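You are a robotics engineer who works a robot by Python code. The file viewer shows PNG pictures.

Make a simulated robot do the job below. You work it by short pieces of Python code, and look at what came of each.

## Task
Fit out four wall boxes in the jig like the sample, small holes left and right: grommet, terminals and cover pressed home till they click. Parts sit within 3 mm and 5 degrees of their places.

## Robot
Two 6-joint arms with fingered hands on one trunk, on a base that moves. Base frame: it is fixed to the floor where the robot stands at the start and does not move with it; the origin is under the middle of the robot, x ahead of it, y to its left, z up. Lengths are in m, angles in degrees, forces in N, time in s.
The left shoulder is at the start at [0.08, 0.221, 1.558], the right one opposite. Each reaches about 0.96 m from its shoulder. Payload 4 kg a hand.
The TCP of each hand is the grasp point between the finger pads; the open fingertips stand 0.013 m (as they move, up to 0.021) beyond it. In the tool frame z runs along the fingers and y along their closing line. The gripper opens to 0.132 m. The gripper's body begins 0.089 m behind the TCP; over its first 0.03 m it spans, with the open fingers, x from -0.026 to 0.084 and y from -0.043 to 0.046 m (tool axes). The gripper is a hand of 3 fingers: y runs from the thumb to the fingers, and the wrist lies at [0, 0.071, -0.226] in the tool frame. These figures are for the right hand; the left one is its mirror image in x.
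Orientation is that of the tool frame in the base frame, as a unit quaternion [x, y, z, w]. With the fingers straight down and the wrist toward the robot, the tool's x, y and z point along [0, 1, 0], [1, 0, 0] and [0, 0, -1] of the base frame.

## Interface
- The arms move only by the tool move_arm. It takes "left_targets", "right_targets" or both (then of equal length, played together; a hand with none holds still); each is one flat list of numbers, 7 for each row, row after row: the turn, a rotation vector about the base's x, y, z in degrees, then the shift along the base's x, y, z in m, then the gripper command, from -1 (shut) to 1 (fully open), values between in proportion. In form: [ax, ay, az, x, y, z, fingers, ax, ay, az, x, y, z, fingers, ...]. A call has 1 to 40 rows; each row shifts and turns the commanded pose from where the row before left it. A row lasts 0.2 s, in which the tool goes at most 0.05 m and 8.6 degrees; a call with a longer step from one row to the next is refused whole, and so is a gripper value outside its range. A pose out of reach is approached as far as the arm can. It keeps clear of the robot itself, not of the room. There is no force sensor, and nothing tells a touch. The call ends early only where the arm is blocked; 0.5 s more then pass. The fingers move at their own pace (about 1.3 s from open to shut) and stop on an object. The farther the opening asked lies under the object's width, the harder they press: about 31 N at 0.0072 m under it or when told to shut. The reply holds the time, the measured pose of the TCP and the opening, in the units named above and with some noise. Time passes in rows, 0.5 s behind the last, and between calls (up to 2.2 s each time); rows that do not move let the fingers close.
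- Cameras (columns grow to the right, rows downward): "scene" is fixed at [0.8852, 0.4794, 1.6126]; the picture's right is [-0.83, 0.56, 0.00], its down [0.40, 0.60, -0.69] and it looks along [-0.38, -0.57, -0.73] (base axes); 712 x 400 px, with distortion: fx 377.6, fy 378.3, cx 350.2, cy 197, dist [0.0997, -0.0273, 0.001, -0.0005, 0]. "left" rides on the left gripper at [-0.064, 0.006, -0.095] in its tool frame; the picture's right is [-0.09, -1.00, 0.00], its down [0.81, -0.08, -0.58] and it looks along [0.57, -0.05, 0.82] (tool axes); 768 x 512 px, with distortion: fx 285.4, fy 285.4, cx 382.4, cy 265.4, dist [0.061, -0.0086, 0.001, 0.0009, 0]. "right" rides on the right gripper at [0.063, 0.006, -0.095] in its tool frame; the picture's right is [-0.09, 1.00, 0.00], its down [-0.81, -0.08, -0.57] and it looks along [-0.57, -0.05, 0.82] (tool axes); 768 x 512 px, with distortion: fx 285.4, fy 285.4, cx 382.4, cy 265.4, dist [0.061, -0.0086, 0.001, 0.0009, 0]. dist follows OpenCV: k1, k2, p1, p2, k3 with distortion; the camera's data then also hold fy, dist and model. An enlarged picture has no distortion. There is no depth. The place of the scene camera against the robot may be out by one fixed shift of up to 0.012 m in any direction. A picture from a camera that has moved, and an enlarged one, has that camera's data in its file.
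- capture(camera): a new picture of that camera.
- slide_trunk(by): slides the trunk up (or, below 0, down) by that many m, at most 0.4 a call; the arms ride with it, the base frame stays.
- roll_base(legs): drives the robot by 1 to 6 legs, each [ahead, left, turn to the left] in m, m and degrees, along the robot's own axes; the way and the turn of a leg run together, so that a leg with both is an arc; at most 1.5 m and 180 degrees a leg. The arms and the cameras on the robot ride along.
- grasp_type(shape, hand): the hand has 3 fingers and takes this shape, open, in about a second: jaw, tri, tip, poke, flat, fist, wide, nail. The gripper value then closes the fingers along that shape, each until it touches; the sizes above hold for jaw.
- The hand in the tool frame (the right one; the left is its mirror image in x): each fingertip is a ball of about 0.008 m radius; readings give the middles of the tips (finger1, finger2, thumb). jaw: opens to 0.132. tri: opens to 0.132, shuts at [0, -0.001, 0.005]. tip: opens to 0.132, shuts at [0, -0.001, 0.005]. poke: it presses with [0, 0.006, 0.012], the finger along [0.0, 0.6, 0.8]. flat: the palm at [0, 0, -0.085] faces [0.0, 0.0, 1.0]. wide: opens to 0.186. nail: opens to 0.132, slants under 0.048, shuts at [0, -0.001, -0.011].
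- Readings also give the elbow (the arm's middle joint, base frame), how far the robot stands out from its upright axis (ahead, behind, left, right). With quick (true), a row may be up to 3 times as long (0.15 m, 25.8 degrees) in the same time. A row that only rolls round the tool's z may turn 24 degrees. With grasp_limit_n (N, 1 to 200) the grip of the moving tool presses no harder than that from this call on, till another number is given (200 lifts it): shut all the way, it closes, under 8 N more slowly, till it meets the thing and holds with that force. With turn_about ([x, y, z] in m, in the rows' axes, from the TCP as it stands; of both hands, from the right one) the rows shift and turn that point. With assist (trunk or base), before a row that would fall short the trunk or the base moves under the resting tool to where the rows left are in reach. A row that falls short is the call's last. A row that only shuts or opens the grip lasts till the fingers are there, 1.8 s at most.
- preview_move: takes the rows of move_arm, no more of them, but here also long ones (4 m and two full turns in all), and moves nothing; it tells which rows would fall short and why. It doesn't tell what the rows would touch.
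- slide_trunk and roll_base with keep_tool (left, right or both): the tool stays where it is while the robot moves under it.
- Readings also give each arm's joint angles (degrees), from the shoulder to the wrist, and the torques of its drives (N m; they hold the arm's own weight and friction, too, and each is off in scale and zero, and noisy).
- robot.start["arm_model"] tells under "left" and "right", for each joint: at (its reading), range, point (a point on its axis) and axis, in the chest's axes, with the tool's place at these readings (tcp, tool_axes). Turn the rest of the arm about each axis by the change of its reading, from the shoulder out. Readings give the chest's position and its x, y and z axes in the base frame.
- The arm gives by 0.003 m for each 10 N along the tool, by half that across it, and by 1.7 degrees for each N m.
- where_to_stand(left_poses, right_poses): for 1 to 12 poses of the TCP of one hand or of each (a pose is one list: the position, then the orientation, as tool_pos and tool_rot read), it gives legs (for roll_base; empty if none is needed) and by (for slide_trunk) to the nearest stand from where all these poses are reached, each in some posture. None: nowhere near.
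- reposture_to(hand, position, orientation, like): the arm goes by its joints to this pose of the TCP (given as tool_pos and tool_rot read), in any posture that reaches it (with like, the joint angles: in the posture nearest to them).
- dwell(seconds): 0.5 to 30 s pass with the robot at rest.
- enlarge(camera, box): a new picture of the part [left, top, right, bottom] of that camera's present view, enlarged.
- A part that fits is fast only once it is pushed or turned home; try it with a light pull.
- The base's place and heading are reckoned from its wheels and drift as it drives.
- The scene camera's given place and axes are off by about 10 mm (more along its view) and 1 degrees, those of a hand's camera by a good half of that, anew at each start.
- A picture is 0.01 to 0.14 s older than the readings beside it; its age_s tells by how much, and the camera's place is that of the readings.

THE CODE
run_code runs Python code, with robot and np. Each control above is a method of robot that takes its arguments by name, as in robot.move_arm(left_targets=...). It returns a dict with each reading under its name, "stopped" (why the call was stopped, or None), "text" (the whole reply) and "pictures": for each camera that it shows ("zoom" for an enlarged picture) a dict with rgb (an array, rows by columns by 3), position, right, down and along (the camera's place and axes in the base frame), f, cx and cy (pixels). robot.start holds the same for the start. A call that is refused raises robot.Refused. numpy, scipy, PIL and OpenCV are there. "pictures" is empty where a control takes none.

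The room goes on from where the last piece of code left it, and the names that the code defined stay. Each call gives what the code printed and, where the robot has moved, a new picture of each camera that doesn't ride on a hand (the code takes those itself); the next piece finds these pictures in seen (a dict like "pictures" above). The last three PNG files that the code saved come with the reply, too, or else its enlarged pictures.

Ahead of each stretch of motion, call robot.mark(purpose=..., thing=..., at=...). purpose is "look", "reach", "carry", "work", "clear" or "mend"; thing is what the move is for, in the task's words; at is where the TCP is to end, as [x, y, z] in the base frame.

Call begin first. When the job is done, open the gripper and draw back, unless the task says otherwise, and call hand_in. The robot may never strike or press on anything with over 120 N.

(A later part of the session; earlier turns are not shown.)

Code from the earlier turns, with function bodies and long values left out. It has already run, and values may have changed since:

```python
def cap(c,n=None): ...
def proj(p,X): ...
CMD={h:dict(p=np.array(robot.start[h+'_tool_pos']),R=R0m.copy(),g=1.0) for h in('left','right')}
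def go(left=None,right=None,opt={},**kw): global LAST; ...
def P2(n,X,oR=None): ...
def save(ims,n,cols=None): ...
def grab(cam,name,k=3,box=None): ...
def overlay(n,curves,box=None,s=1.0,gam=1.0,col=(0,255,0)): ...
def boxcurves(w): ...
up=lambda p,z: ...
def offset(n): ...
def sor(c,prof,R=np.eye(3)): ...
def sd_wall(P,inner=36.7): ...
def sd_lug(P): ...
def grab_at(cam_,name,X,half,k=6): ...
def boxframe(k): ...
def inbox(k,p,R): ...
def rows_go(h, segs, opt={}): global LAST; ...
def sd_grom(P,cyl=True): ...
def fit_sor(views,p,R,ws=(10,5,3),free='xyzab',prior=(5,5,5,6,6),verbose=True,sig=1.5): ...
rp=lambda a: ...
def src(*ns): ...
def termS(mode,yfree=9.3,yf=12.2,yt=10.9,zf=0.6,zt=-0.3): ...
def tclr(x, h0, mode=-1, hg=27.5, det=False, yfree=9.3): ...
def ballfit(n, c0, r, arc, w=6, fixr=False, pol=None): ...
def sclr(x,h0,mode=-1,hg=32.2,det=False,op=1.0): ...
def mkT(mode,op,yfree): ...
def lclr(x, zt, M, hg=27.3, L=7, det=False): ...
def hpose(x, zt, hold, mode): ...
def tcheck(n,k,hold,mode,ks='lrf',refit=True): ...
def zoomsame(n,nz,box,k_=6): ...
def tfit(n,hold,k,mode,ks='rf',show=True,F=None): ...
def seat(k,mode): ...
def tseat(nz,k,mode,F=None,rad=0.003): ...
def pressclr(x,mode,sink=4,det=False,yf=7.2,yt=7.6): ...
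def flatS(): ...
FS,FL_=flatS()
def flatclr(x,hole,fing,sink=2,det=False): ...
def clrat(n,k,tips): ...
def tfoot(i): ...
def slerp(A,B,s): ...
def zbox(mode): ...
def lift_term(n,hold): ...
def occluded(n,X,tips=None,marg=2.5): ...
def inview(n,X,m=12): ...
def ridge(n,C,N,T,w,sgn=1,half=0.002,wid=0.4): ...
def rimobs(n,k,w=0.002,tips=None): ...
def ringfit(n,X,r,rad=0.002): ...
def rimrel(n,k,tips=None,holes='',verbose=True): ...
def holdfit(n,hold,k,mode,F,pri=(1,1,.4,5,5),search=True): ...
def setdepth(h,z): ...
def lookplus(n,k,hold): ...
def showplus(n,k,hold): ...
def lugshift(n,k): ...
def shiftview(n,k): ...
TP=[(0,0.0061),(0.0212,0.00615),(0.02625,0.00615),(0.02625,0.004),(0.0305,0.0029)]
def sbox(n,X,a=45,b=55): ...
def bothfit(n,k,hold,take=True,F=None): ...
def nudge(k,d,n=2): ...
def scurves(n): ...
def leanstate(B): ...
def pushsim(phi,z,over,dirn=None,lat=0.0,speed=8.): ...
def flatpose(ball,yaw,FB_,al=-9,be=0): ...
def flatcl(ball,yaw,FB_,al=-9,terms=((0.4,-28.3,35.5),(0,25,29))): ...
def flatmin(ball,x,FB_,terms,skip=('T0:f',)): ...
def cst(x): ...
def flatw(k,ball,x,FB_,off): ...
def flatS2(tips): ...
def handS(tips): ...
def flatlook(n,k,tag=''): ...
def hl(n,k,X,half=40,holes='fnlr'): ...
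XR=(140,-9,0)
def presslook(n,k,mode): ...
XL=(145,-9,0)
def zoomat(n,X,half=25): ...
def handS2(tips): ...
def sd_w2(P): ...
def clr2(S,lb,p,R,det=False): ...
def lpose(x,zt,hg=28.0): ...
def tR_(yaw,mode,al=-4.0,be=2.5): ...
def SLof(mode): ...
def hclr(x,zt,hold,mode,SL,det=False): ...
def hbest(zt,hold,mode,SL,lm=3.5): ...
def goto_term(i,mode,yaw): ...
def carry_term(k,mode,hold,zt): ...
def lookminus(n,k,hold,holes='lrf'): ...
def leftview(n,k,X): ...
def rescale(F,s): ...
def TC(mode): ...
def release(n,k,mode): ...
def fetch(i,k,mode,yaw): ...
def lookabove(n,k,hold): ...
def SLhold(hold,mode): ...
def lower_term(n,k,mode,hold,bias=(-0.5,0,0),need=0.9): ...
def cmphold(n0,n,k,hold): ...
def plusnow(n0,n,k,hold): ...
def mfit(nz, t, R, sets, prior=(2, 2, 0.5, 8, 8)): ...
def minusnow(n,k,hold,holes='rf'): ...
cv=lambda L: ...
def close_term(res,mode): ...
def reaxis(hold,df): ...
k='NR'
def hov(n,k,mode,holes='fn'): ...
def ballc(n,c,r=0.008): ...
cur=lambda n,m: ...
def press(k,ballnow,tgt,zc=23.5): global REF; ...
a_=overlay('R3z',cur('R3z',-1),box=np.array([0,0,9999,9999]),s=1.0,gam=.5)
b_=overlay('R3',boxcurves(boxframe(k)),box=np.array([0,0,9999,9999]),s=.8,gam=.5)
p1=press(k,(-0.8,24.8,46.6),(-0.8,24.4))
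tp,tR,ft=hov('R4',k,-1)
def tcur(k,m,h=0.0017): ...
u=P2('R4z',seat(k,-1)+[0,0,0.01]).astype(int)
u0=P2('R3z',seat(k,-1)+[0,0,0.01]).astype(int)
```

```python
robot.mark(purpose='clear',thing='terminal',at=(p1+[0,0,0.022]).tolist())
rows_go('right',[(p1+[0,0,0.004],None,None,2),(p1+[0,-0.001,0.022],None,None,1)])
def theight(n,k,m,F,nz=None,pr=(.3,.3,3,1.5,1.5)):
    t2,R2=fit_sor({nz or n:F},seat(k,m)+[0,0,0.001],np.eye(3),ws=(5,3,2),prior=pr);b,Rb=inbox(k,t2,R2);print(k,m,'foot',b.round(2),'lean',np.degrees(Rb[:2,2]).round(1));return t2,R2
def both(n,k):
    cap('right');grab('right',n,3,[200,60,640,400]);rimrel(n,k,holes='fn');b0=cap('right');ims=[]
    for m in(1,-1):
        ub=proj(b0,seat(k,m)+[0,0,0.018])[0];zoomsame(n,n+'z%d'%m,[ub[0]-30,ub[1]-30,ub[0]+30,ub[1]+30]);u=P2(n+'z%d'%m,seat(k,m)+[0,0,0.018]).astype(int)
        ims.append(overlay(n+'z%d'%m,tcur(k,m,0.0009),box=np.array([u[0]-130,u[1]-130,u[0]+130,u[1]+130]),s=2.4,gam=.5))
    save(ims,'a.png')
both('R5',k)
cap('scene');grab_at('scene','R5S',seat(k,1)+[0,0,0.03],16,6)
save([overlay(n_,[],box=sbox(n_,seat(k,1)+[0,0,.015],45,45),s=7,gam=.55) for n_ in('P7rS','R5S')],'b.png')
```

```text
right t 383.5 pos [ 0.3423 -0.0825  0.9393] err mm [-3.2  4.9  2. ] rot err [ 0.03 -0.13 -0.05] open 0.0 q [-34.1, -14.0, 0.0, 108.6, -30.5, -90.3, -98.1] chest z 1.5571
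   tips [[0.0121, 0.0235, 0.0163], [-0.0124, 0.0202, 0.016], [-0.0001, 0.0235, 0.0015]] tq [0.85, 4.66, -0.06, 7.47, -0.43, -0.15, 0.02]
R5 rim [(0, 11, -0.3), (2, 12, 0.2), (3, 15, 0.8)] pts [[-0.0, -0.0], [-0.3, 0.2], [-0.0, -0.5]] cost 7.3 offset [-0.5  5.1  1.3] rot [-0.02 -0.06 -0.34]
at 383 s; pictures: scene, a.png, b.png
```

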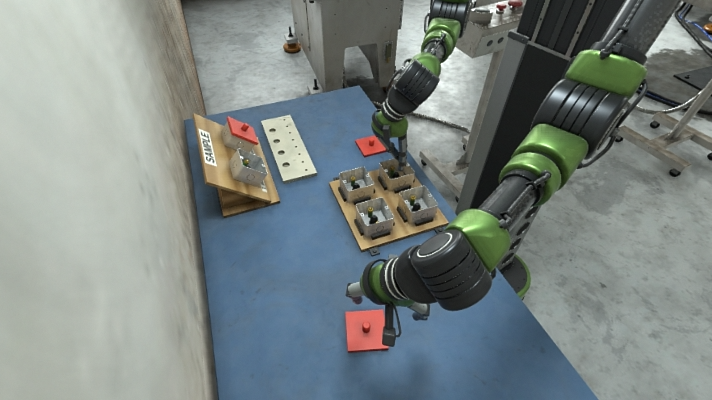

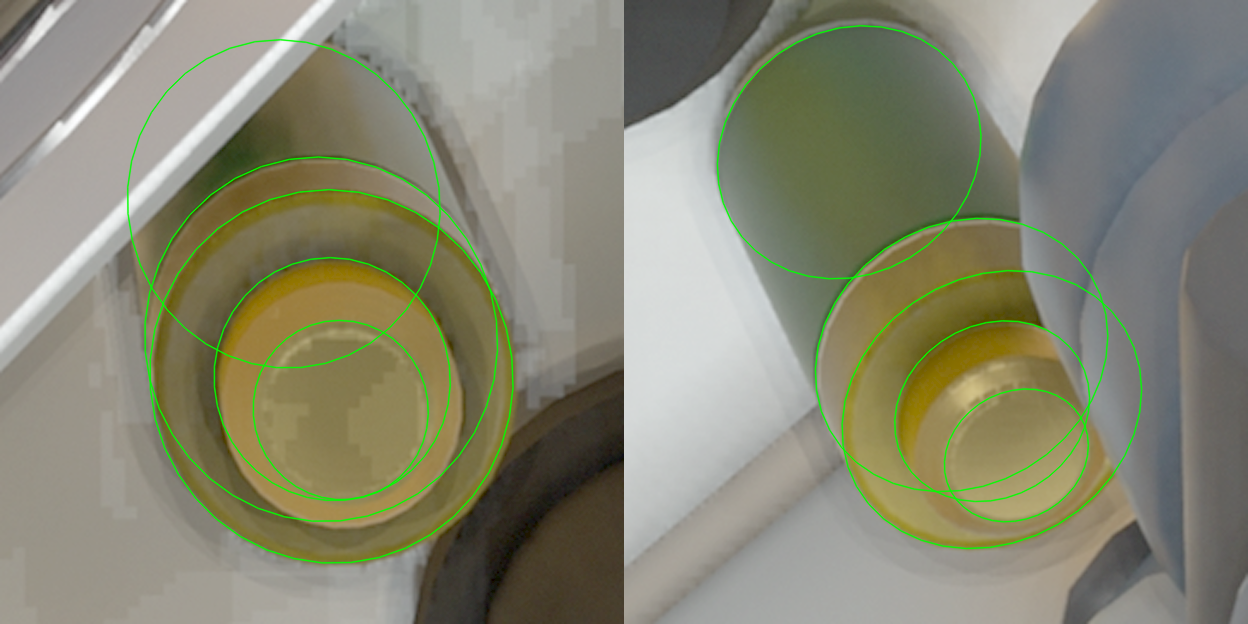

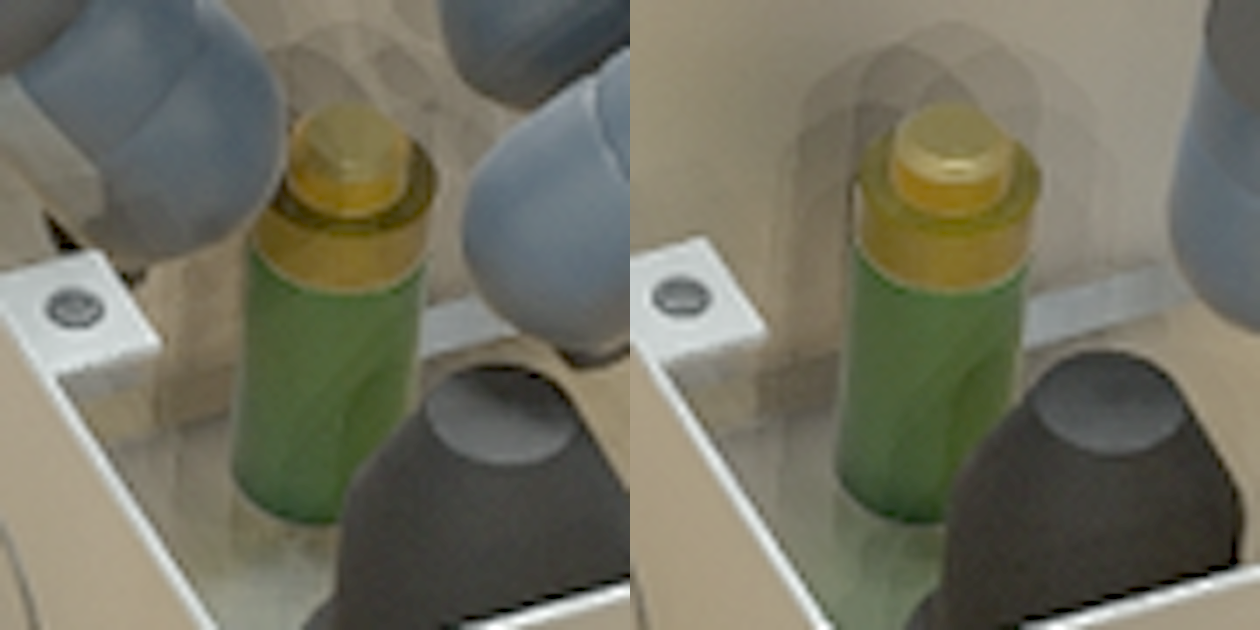

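```python
k='NL';OFF=(np.array([-0.0008,0.0048,0.0012]),offset('P5r')[1]);FB1=np.array([12.1,23.8,16.])
p,R=flatw(k,(-0.9,-24.3,47),XR,FB1,OFF);c=CMD['right']
robot.mark(purpose='reach',thing='terminal',at=p.tolist())
go(None,[(up(c['p']+0.3*(p-c['p']),0.943),slerp(c['R'],R,0.3),None),(p+[0,0,0.021],R,None),(p,None,None,0.012)])
def hov2(n,k,m):
    global tp,tR,ft
    tp,tR,ft=hov(n,k,m);save(overlay(n+'z',cur(n+'z',m),box=np.array([0,0,9999,9999]),s=0.9,gam=.5),'a.png')
    if m>0:
        cap('scene');grab_at('scene',n+'S',seat(k,1)+[0,0,0.03],16,6);save(overlay(n+'S',cur(n+'S',1),box=sbox(n+'S',seat(k,1)+[0,0,.03],60,60),s=6,gam=.55),'b.png')
hov2('R6',k,1)
```

```text
right t 385.5 pos [0.3811 0.0042 0.9201] err mm [0.1 5.4 1.1] rot err [-0.15 -0.36 -0.04] open 0.0 q [-42.2, -0.7, 0.0, 92.5, -30.9, -95.2, -85.0] chest z 1.5576
R6 rim [(0, 2, -0.1), (2, 12, 0.4), (3, 15, 0.3)] pts [[0.1, -0.2], [0.1, -0.1]] cost 3.1 offset [-0.4  4.1  0.2] rot [-0.38 -0.01  0.48]
balls by readings [[0.8, -25.0, 45.3], [18.1, -8.5, 45.2]] [[11.299999999999999, 22.8, 16.5], [-12.4, 20.2, 16.0]]
at 386 s; pictures: scene, a.png, b.png
```

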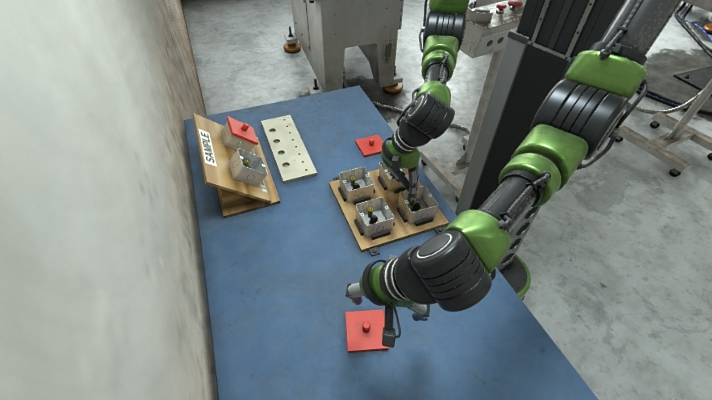

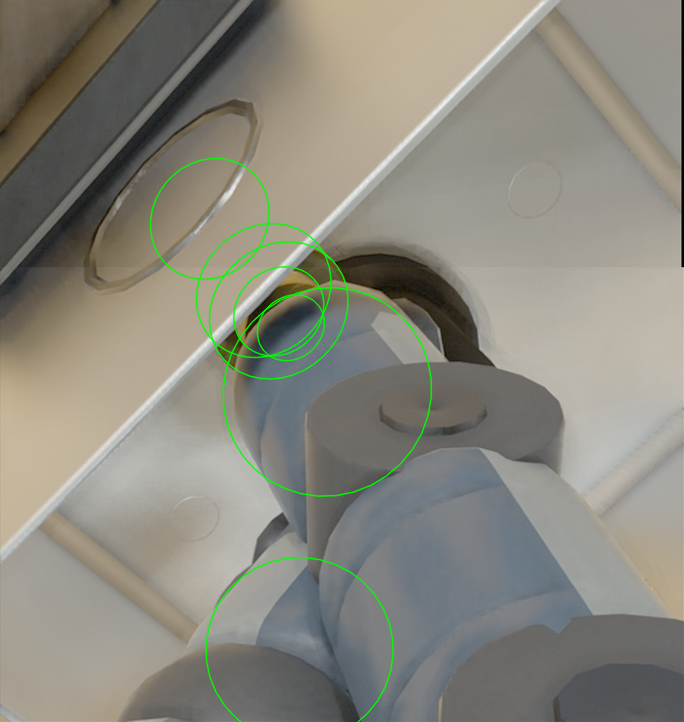

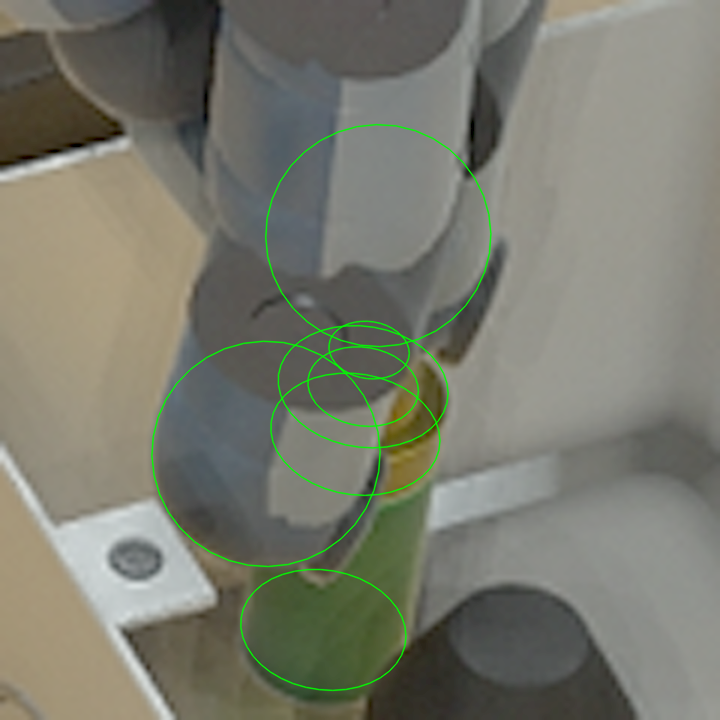

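```python
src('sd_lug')
def flatclr(p_,R_,ft):
    S=FS.copy();out={}
    for c_,f_,nom in(('f',ft[0],(12,25,15.8)),('g',ft[1],(-12,24.8,15.8))):
        m=(FL_==c_)|(FL_==c_+'n');w=np.clip((S[m,2]+80)/96,0,1);S[m,:3]+=np.outer(w,f_-np.array(nom))
    P=p_+S[:,:3]@R_.T;D={'w':sd_wall(P)-2.2,'g':sd_grom(P,False),'l':sd_lug(P)}
    return {q+':'+l:round(float((d-S[:,3])[FL_==l].min()),1) for q,d in D.items() for l in('f','g','t','fn','gn') if (d-S[:,3])[FL_==l].min()<6}
p_,R_=inbox(k,tp,tR)
for d in ((0,0,0),(-0.9,0.5,-4),(-0.9,0.5,-8)): print(d,flatclr(p_+np.array(d),R_,ft))
print(FS[FL_=='g'][:3],FS[FL_=='g'][-3:])
```

```text
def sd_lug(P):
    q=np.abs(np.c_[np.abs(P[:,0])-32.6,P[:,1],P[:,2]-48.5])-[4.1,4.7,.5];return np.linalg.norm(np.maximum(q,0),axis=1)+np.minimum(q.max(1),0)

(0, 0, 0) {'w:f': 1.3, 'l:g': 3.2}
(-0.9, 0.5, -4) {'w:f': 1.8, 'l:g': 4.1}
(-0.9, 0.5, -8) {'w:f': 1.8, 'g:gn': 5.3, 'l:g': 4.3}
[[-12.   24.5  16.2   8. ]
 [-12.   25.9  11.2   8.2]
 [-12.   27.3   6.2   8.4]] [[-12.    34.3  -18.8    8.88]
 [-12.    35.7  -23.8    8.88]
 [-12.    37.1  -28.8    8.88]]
at 386 s; pictures: none, as the robot has not moved
```

```python
p1=press(k,(0.05,-24.8,45.3),(-0.8,-24.4))
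hov2('R7',k,1)
save([overlay(n_,[],box=sbox(n_,seat(k,1)+[0,0,.015],45,45),s=7,gam=.55) for n_ in('R6S','R7S')],'b.png')
```

```text
right t 387.3 pos [0.3802 0.0058 0.91  ] err mm [-0.1  6.4 12.8] rot err [0.74 0.64 0.01] open 0.0 q [-41.3, 0.0, 0.0, 90.2, -29.4, -93.4, -85.2] chest z 1.5583
   tips [[0.0125, 0.0222, 0.0162], [-0.0118, 0.0219, 0.0162], [0.0002, 0.0245, -0.0002]] tq [1.11, 0.11, -0.19, -1.26, -0.73, 0.88, 0.75]
force (array([-6.5,  1.1, 27.8]), array([-0.64, -0.84,  0.51, -0.  , -0.06,  0.22]))
R7 rim [(0, 1, -0.0), (2, 12, 0.4), (3, 15, 0.0)] pts [[-0.0, -0.3], [0.2, -0.0]] cost 3.8 offset [ 0.3  5.6 12.9] rot [-0.46 -0.04  0.64]
balls by readings [[-0.2, -24.2, 37.1], [15.5, -5.7, 36.7]] [[12.5, 22.2, 16.2], [-11.799999999999999, 21.9, 16.2]]
at 387 s; pictures: scene, a.png, b.png
```

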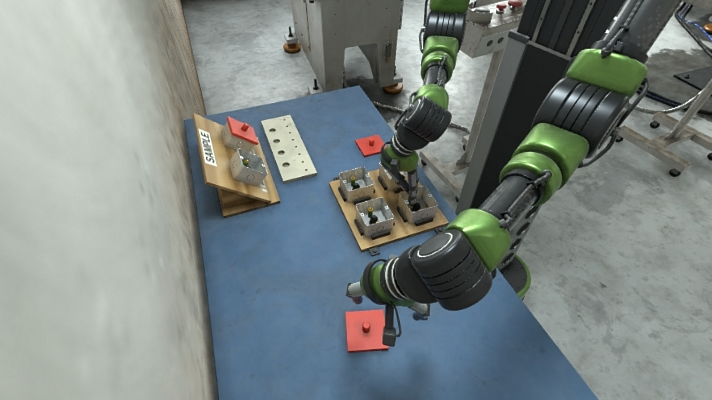

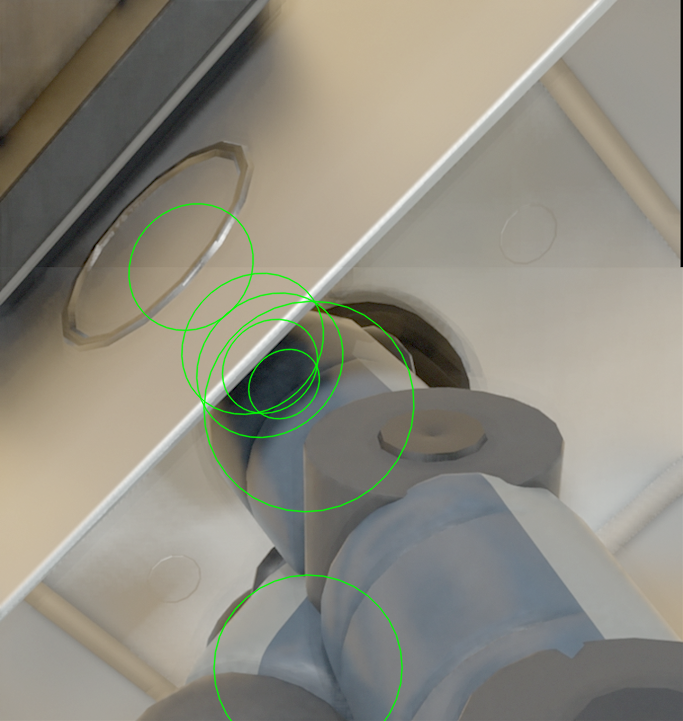

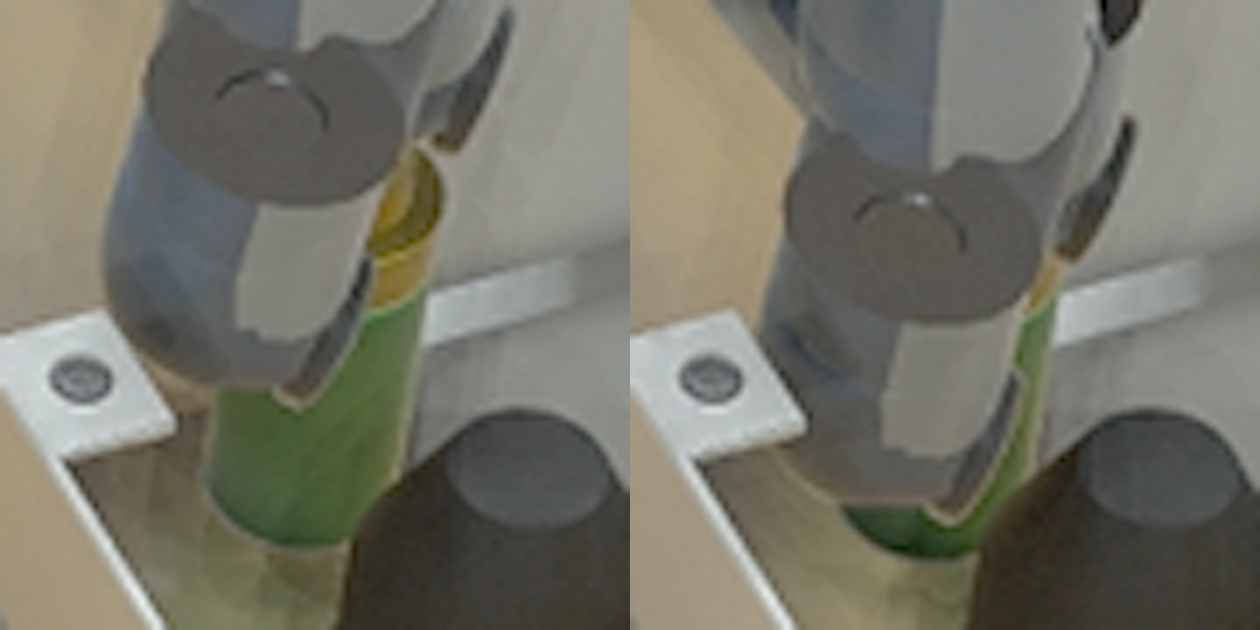

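```python
OFF=(np.array([-0.0004,0.0044,0.001]),offset('R6')[1]);FB2=np.array([-12.0,23.0,16.0])
p,R=flatw(k,(-0.8,24.2,46.5),XL,FB2,OFF)
robot.mark(purpose='reach',thing='terminal',at=p.tolist())
rows_go('right',[(p1+[0,0,0.005],None,None,2),(p+[0,0,0.002],R,None,3),(p,None,None,1)])
hov2('R8',k,-1)
cap('scene');grab_at('scene','R8S',seat(k,1)+[0,0,0.03],16,6)
save([overlay(n_,[],box=sbox(n_,seat(k,1)+[0,0,.015],45,45),s=7,gam=.55) for n_ in('R6S','R8S')],'b.png');print(flatclr(*inbox(k,tp,tR),ft))
```

```text
right t 389.2 pos [0.3737 0.0384 0.9198] err mm [-1.3  5.2  1. ] rot err [-0.33 -0.    0.01] open 0.0 q [-46.5, 1.7, 0.0, 89.8, -30.7, -94.4, -85.3] chest z 1.5575
   tips [[0.0125, 0.0205, 0.0159], [-0.0119, 0.0195, 0.0161], [-0.0001, 0.0241, 0.0006]] tq [1.03, 10.31, -0.14, 7.01, -0.28, -0.02, 0.0]
R8 rim [(0, 6, 0.4), (2, 12, 0.4), (3, 15, 1.4)] pts [[-0.0, -0.1], [-0.3, 0.4], [0.0, -0.4]] cost 8.3 offset [-2.2  4.5  0.3] rot [-0.07 -0.03 -0.25]
balls by readings [[-14.5, 2.8, 45.6], [0.5, 22.0, 45.2]] [[12.5, 20.5, 15.9], [-11.9, 19.5, 16.1]]
{'w:g': 4.0, 'l:f': 5.5}
at 389 s; pictures: scene, a.png, b.png
```

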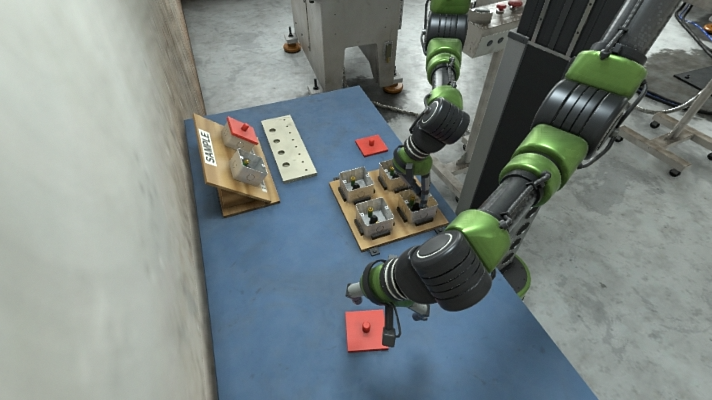

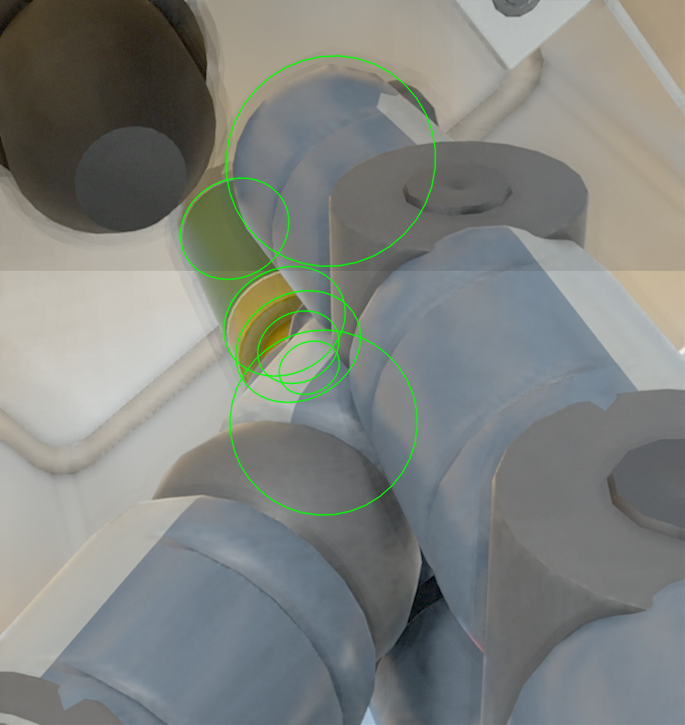

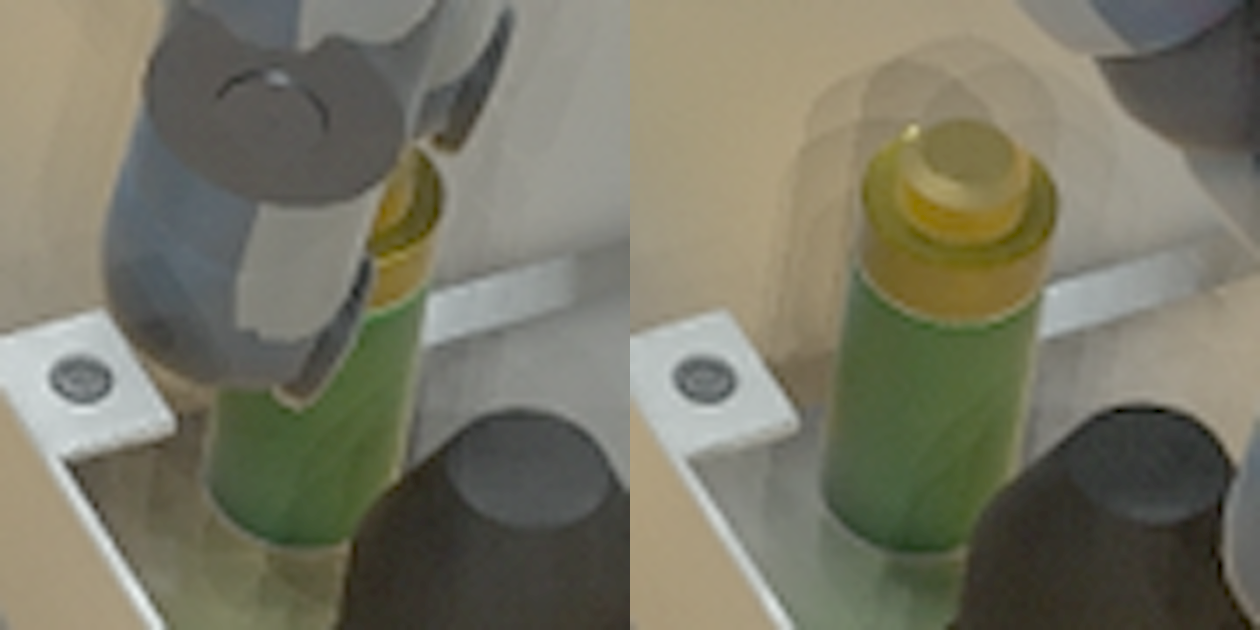

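```python
p1=press(k,(0.2,22.3,45.2),(-0.8,24.3),zc=22.5)
tp,tR,ft=hov('R9',k,-1)
def cmpL(n0,n1,k):
    ims=[]
    for n_ in(n0,n1):
        u=P2(n_+'z',seat(k,-1)+[0,0,0.01]).astype(int);ims.append(overlay(n_+'z',tcur(k,-1),box=np.array([u[0]-130,u[1]-130,u[0]+130,u[1]+160]),s=2.4,gam=.5))
    save(ims,'a.png')
cmpL('R8','R9',k)
```

```text
right t 391.0 pos [0.3755 0.0422 0.9105] err mm [ 1.   6.8 14.4] rot err [ 1.62 -0.28  0.18] open 0.0 q [-45.7, 1.7, 0.0, 88.2, -29.3, -91.4, -84.7] chest z 1.5576
   tips [[0.0125, 0.0205, 0.0159], [-0.0119, 0.0195, 0.0161], [-0.0002, 0.0225, 0.0013]] tq [-0.47, -1.58, -0.27, -3.45, 0.54, 0.62, 0.32]
force (array([-2.8, -2. , 34. ]), array([-1.59, -0.65,  0.36, -0.02, -0.01,  0.08]))
R9 rim [(0, 6, -0.4), (2, 12, 0.2), (3, 15, 0.6)] pts [[-0.0, -0.1], [0.1, -0.3]] cost 6.3 offset [-0.1  5.4 13.8] rot [-0.16  0.03 -0.31]
balls by readings [[-13.9, 6.5, 36.7], [1.1, 25.8, 36.9]] [[12.5, 20.5, 15.9], [-11.9, 19.5, 16.1]]
at 391 s; pictures: scene, a.png
```

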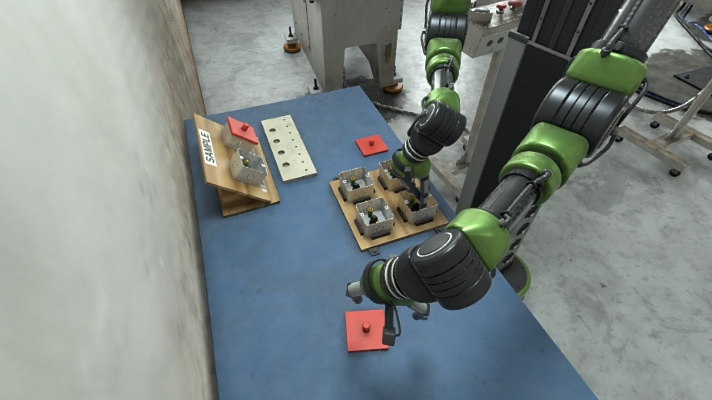

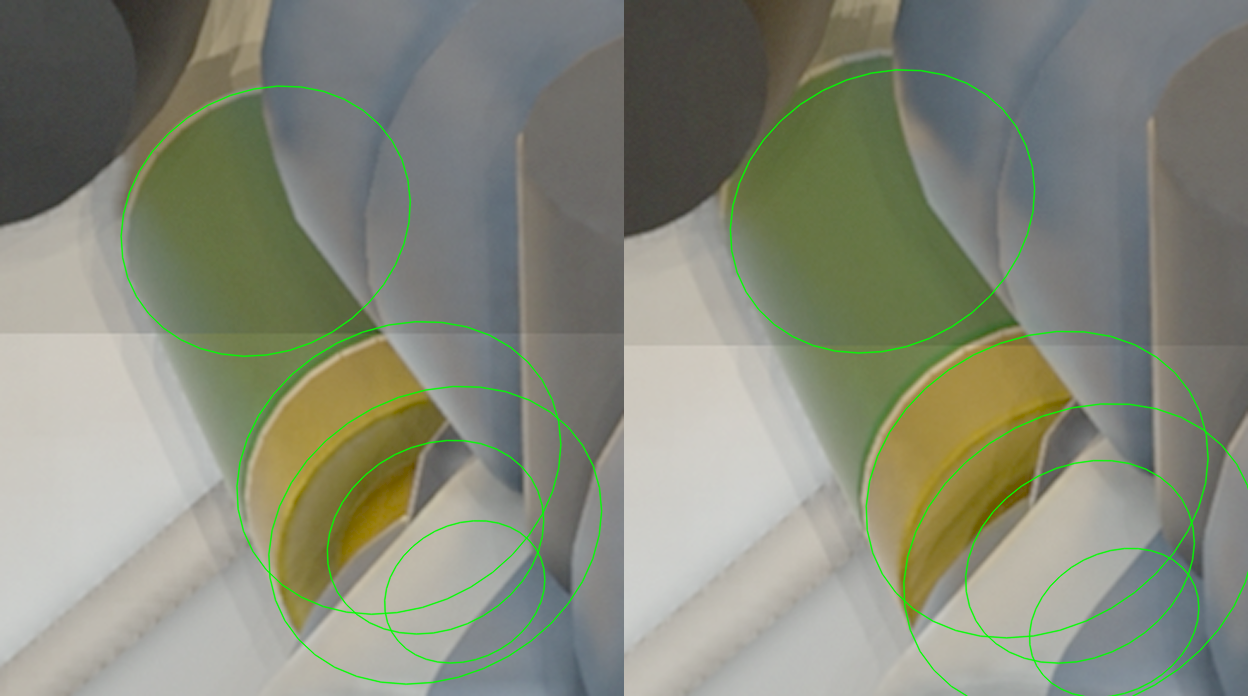

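```python
robot.mark(purpose='clear',thing='terminal',at=(p1+[0,0,0.022]).tolist())
rows_go('right',[(p1+[0,0,0.004],None,None,2),(p1+[0,-0.001,0.022],None,None,1)])
both('R10',k)
```

```text
right t 392.3 pos [0.3724 0.0379 0.9408] err mm [-2.1  3.5  1.7] rot err [-0.08 -0.03 -0.  ] open 0.0 q [-46.5, 1.1, 0.0, 93.9, -30.7, -97.3, -87.0] chest z 1.5586
   tips [[0.0125, 0.0205, 0.0159], [-0.0122, 0.0217, 0.0154], [0.0005, 0.0244, -0.0002]] tq [0.98, 10.04, -0.17, 7.08, -0.37, -0.22, -0.01]
R10 rim [(0, 8, 0.0), (2, 12, 0.3), (3, 15, 1.2)] pts [[-0.1, -0.1], [-0.2, 0.2], [0.0, -0.3]] cost 8.5 offset [-3.4  2.9  0.7] rot [-0.14  0.03 -0.21]
at 392 s; pictures: scene, a.png
```

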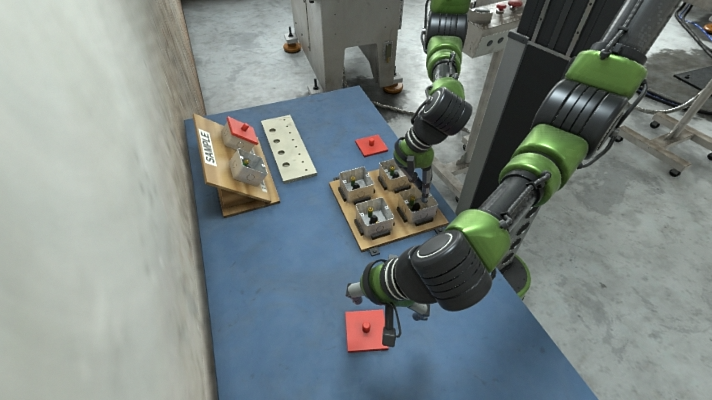

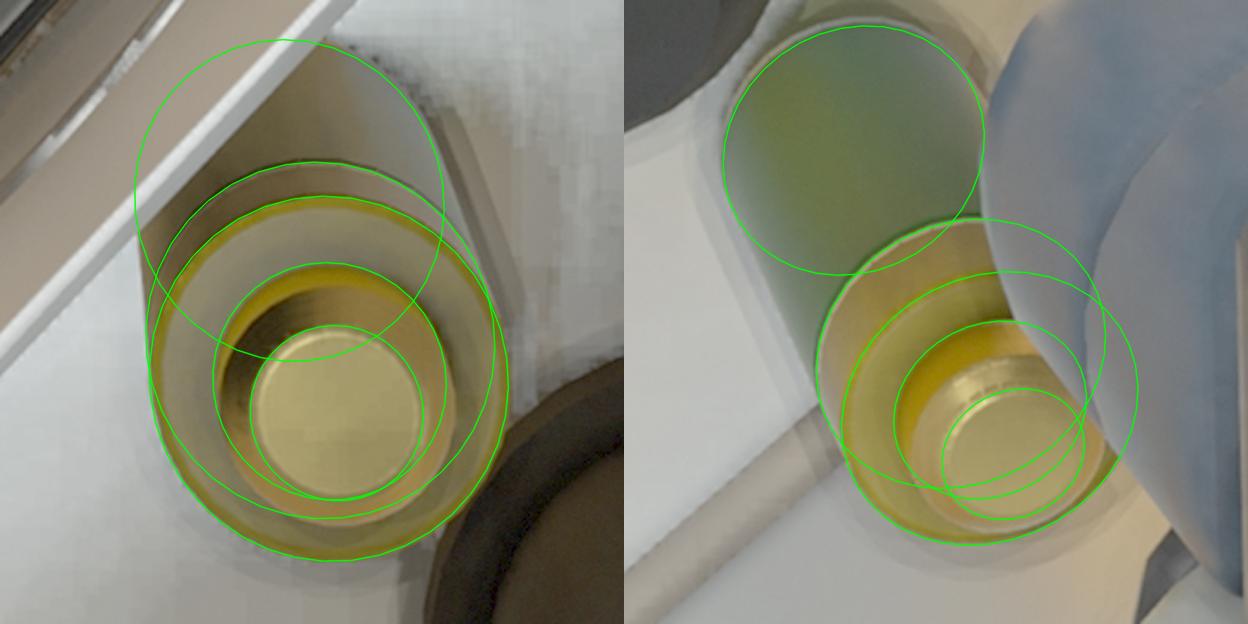

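```python
k='FL';OFF=(np.array([0.0,0.0052,0.0008]),offset('P3r')[1]);FB2=np.array([-12.1,21.7,15.8])
p,R=flatw(k,(-0.8,23.8,47),XL,FB2,OFF);c=CMD['right']
robot.mark(purpose='reach',thing='terminal',at=p.tolist())
go(None,[(up(c['p']+0.3*(p-c['p']),0.943),slerp(c['R'],R,0.3),None),(p+[0,0,0.021],R,None),(p,None,None,0.012)])
hov2('R11',k,-1);print(flatclr(*inbox(k,tp,tR),ft))
```

```text
right t 394.3 pos [0.4902 0.0093 0.919 ] err mm [-0.5  5.  -0.5] rot err [-0.17 -0.02  0.05] open 0.0 q [-33.6, 12.7, 0.0, 76.1, -31.0, -84.7, -95.7] chest z 1.5576
R11 rim [(0, 6, 0.2), (2, 12, 0.3), (3, 15, 0.8)] pts [[0.2, -0.2], [-0.2, 0.3], [-0.1, -0.4]] cost 6.3 offset [-0.2  4.9 -0.8] rot [-0.12 -0.04  0.11]
balls by readings [[-14.0, 2.4, 45.0], [-2.8, 24.0, 44.5]] [[12.5, 20.5, 15.9], [-11.700000000000001, 23.400000000000002, 16.9]]
{'w:g': 2.0, 'w:gn': 5.0, 'l:f': 6.0}
at 394 s; pictures: scene, a.png
```

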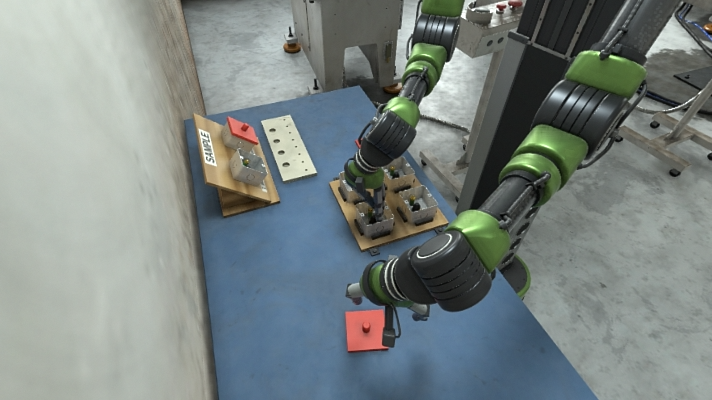

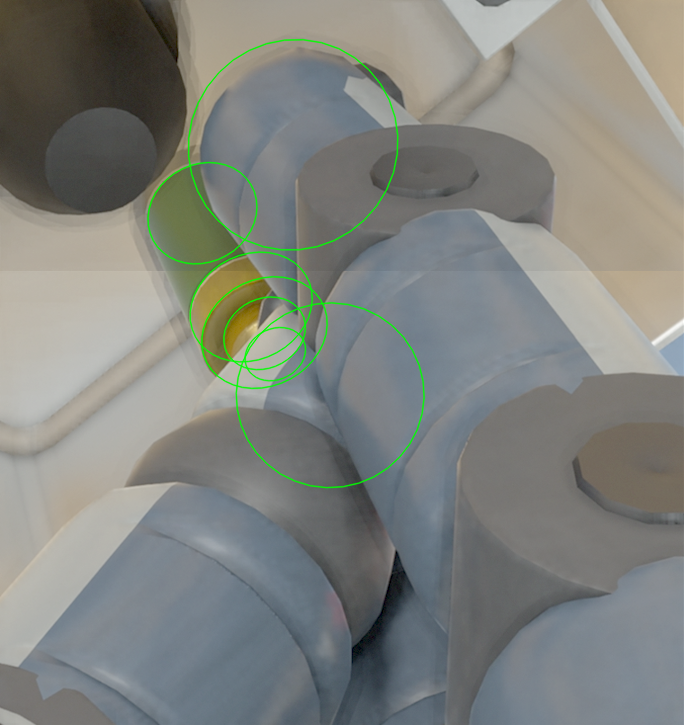

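```python
p1=press(k,(-2.2,23.8,45.0),(-0.9,24.1),zc=22.5)
tp,tR,ft=hov('R12',k,-1);cmpL('R11','R12',k)
```

```text
right t 396.2 pos [0.4921 0.012  0.9104] err mm [ 0.1  7.7 13.4] rot err [ 1.6  -0.11  0.25] open 0.0 q [-32.8, 13.3, 0.0, 73.6, -29.6, -81.9, -95.6] chest z 1.5576
   tips [[0.0123, 0.0214, 0.0156], [-0.012, 0.0205, 0.0164], [0.0005, 0.0244, -0.0002]] tq [2.68, 2.35, -0.4, -2.2, -1.22, 0.93, 0.49]
force (array([-8.9,  2.9, 31. ]), array([-0.8 ,  0.74, -0.58, -0.02, -0.02,  0.01]))
R12 rim [(0, 6, -0.2), (2, 12, 0.2), (3, 15, 0.6)] pts [[0.1, 0.0], [0.0, -0.3]] cost 4.7 offset [ 0.1  7.1 13. ] rot [-0.14 -0.17  0.04]
balls by readings [[-13.6, 5.7, 37.0], [0.7, 25.4, 36.6]] [[12.3, 21.4, 15.6], [-12.0, 20.5, 16.400000000000002]]
at 396 s; pictures: scene, a.png
```

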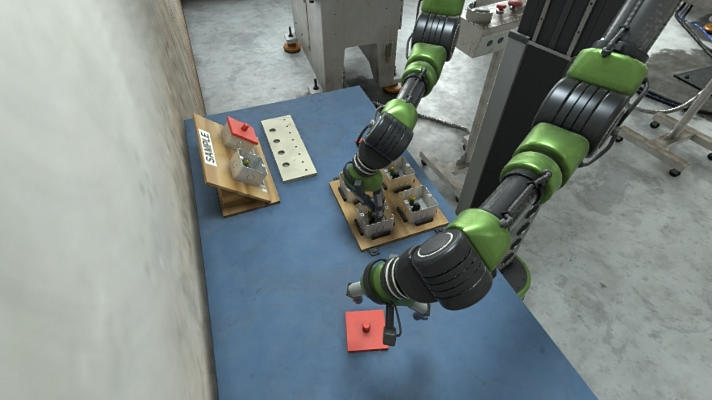

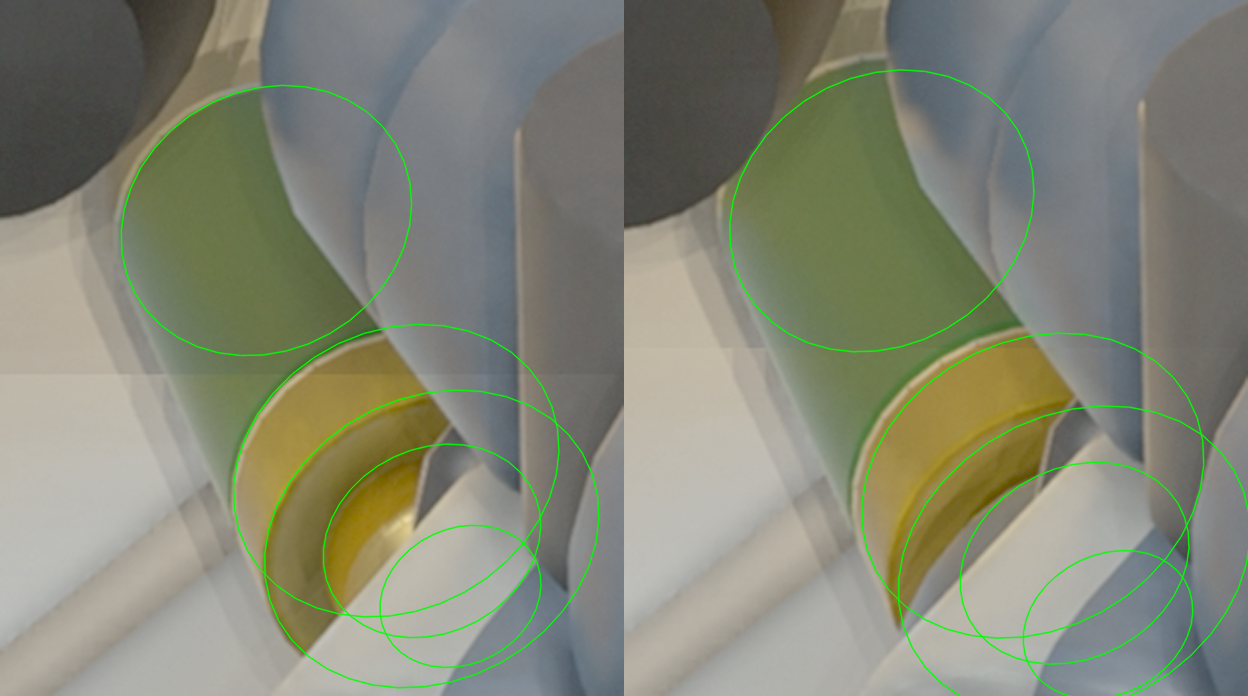

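```python
OFF=(np.array([0.0,0.0052,0.0006]),offset('R11')[1]);FB1=np.array([12.0,21.8,15.8])
p,R=flatw(k,(-0.9,-24.0,46.5),XR,FB1,OFF)
robot.mark(purpose='reach',thing='terminal',at=p.tolist())
rows_go('right',[(p1+[0,0,0.005],None,None,2),(p+[0,0,0.002],R,None,3),(p,None,None,1)])
hov2('R13',k,1);print(flatclr(*inbox(k,tp,tR),ft))
```

```text
right t 397.8 pos [ 0.4943 -0.0231  0.9195] err mm [-1.9  5.3  0.3] rot err [-0.05 -0.16  0.03] open 0.0 q [-29.8, 11.2, 0.0, 78.2, -30.7, -86.1, -94.8] chest z 1.5563
   tips [[0.0123, 0.0214, 0.0156], [-0.0117, 0.021, 0.0161], [-0.0004, 0.0259, 0.0008]] tq [0.88, 13.18, -0.07, 6.82, -0.45, -0.11, 0.05]
R13 rim [(0, 3, -0.0), (2, 10, 0.2), (3, 15, 0.3)] pts [[0.1, -0.2]] cost 2.8 offset [-0.7  6.1  0. ] rot [-0.16 -0.09 -0.03]
balls by readings [[-1.6, -23.8, 46.0], [14.1, -5.6, 45.5]] [[12.3, 21.4, 15.6], [-11.700000000000001, 21.0, 16.1]]
{'w:f': 2.5}
at 398 s; pictures: scene, a.png, b.png
```

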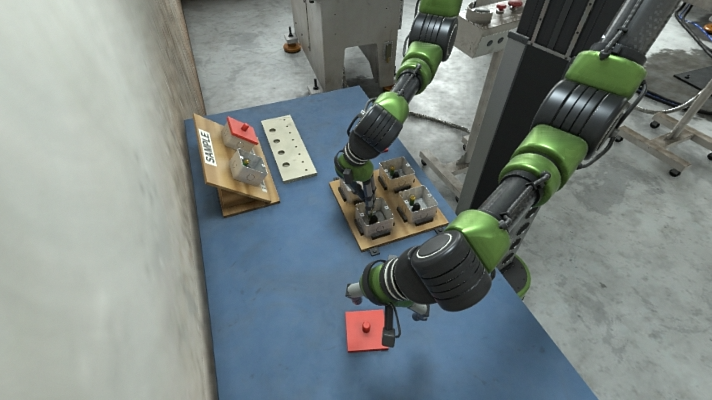

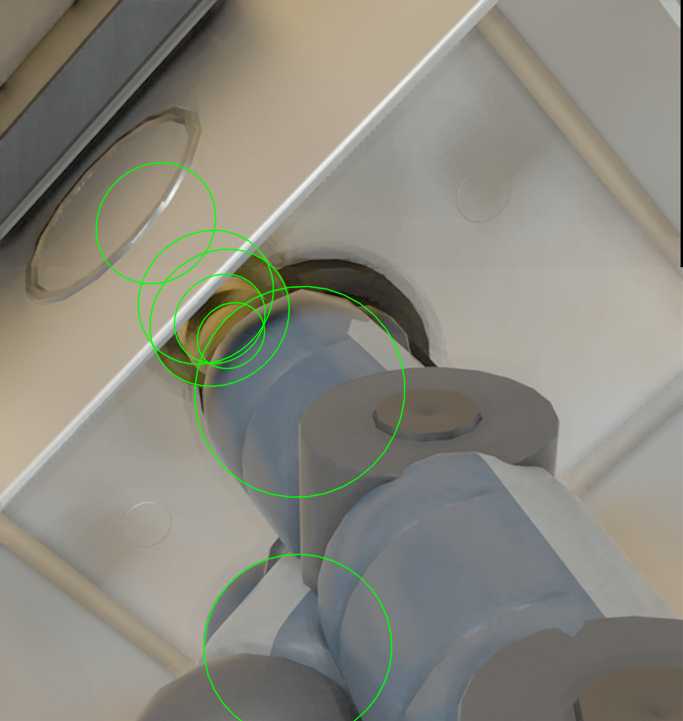

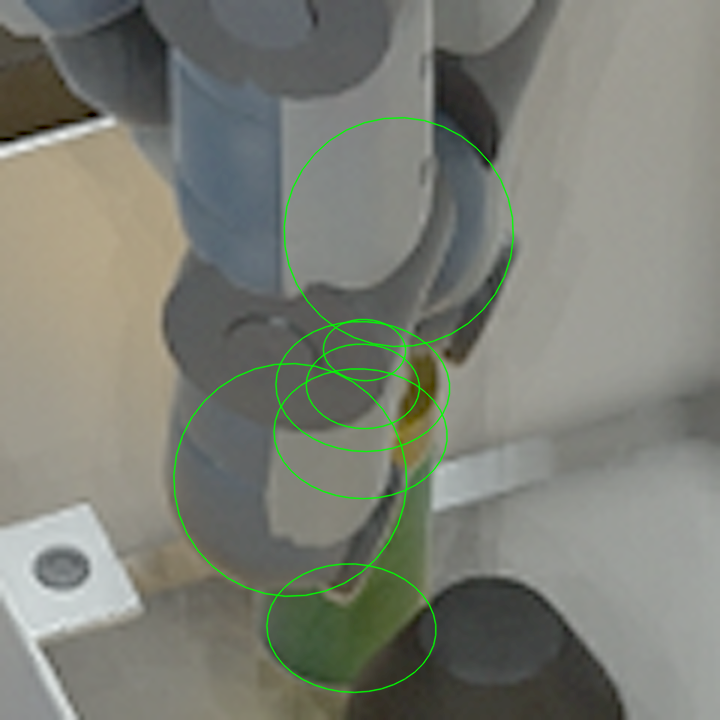

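```python
p1=press(k,(-1.8,-23.6,46.0),(-0.9,-24.4),zc=22.5)
hov2('R14',k,1)
save([overlay(n_,[],box=sbox(n_,seat(k,1)+[0,0,.015],45,45),s=7,gam=.55) for n_ in('R13S','R14S')],'b.png')
```

```text
right t 399.6 pos [ 0.498  -0.0246  0.9106] err mm [ 1.1  4.8 14.9] rot err [0.95 0.87 0.2 ] open 0.0 q [-28.6, 12.6, 0.0, 74.5, -29.3, -84.0, -95.3] chest z 1.5578
   tips [[0.0123, 0.0214, 0.0156], [-0.0117, 0.021, 0.0161], [-0.0004, 0.0259, 0.0008]] tq [0.73, 0.71, 0.06, -2.4, -0.18, 1.47, 0.93]
force (array([-8.4, -1.2, 35.7]), array([-1.27, -1.06,  0.74, -0.03, -0.05,  0.19]))
R14 rim [(0, 1, -0.0), (2, 11, 0.5), (3, 15, 0.1)] pts [[-0.1, -0.1], [0.2, -0.1]] cost 4.2 offset [ 1.7  5.8 14.4] rot [-0.31 -0.01 -0.01]
balls by readings [[1.4, -24.3, 37.6], [16.9, -6.0, 36.9]] [[12.3, 21.4, 15.6], [-11.700000000000001, 21.0, 16.1]]
at 400 s; pictures: scene, a.png, b.png
```

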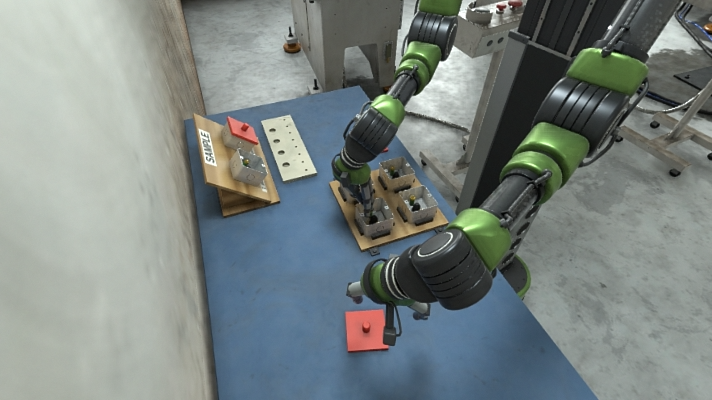

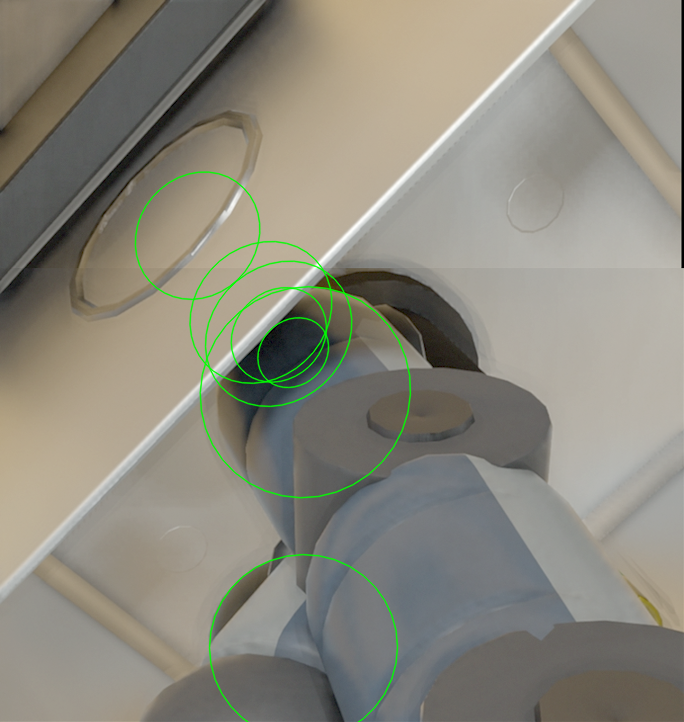

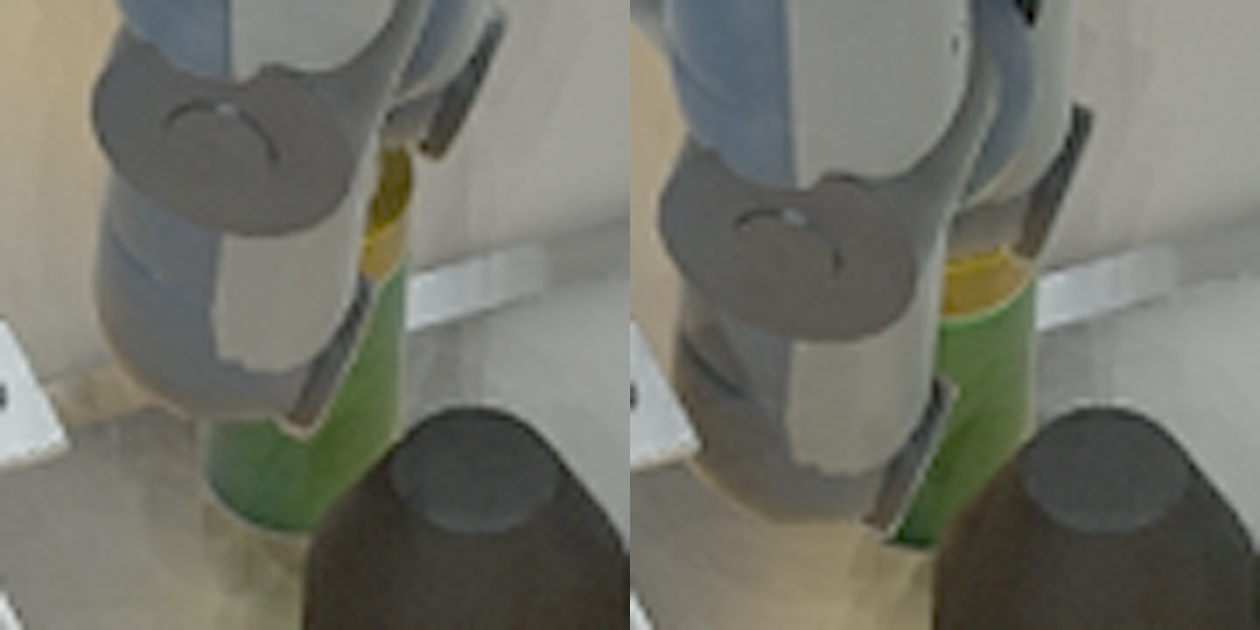

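```python
robot.mark(purpose='clear',thing='terminal',at=up(p1,0.955).tolist())
rows_go('right',[(p1+[0,0,0.004],None,None,2),(up(p1,0.955),None,None,2)])
both('R15',k)
cap('scene');grab_at('scene','R15S',seat(k,1)+[0,0,0.03],16,6)
save([overlay(n_,[],box=sbox(n_,seat(k,1)+[0,0,.015],55,45),s=6,gam=.55) for n_ in('R13S','R15S')],'b.png')
```

```text
right t 401.1 pos [ 0.4987 -0.0237  0.9543] err mm [ 1.8  5.7 -0.7] rot err [-0.12 -0.3   0.03] open 0.0 q [-29.4, 10.9, 0.0, 84.4, -30.7, -91.0, -98.1] chest z 1.5571
   tips [[0.0118, 0.0235, 0.016], [-0.0127, 0.0201, 0.0158], [-0.0001, 0.0241, 0.0]] tq [0.46, 13.64, -0.22, 7.38, -0.32, -0.11, 0.0]
R15 rim [(0, 6, -0.1), (1, 1, -1.6), (2, 11, 0.3), (3, 15, 0.8)] pts [[-0.1, -0.0], [0.1, -0.3]] cost 3.9 offset [ 1.2  4.9 -0.6] rot [-0.13 -0.02 -0.11]
at 401 s; pictures: scene, a.png, b.png
```

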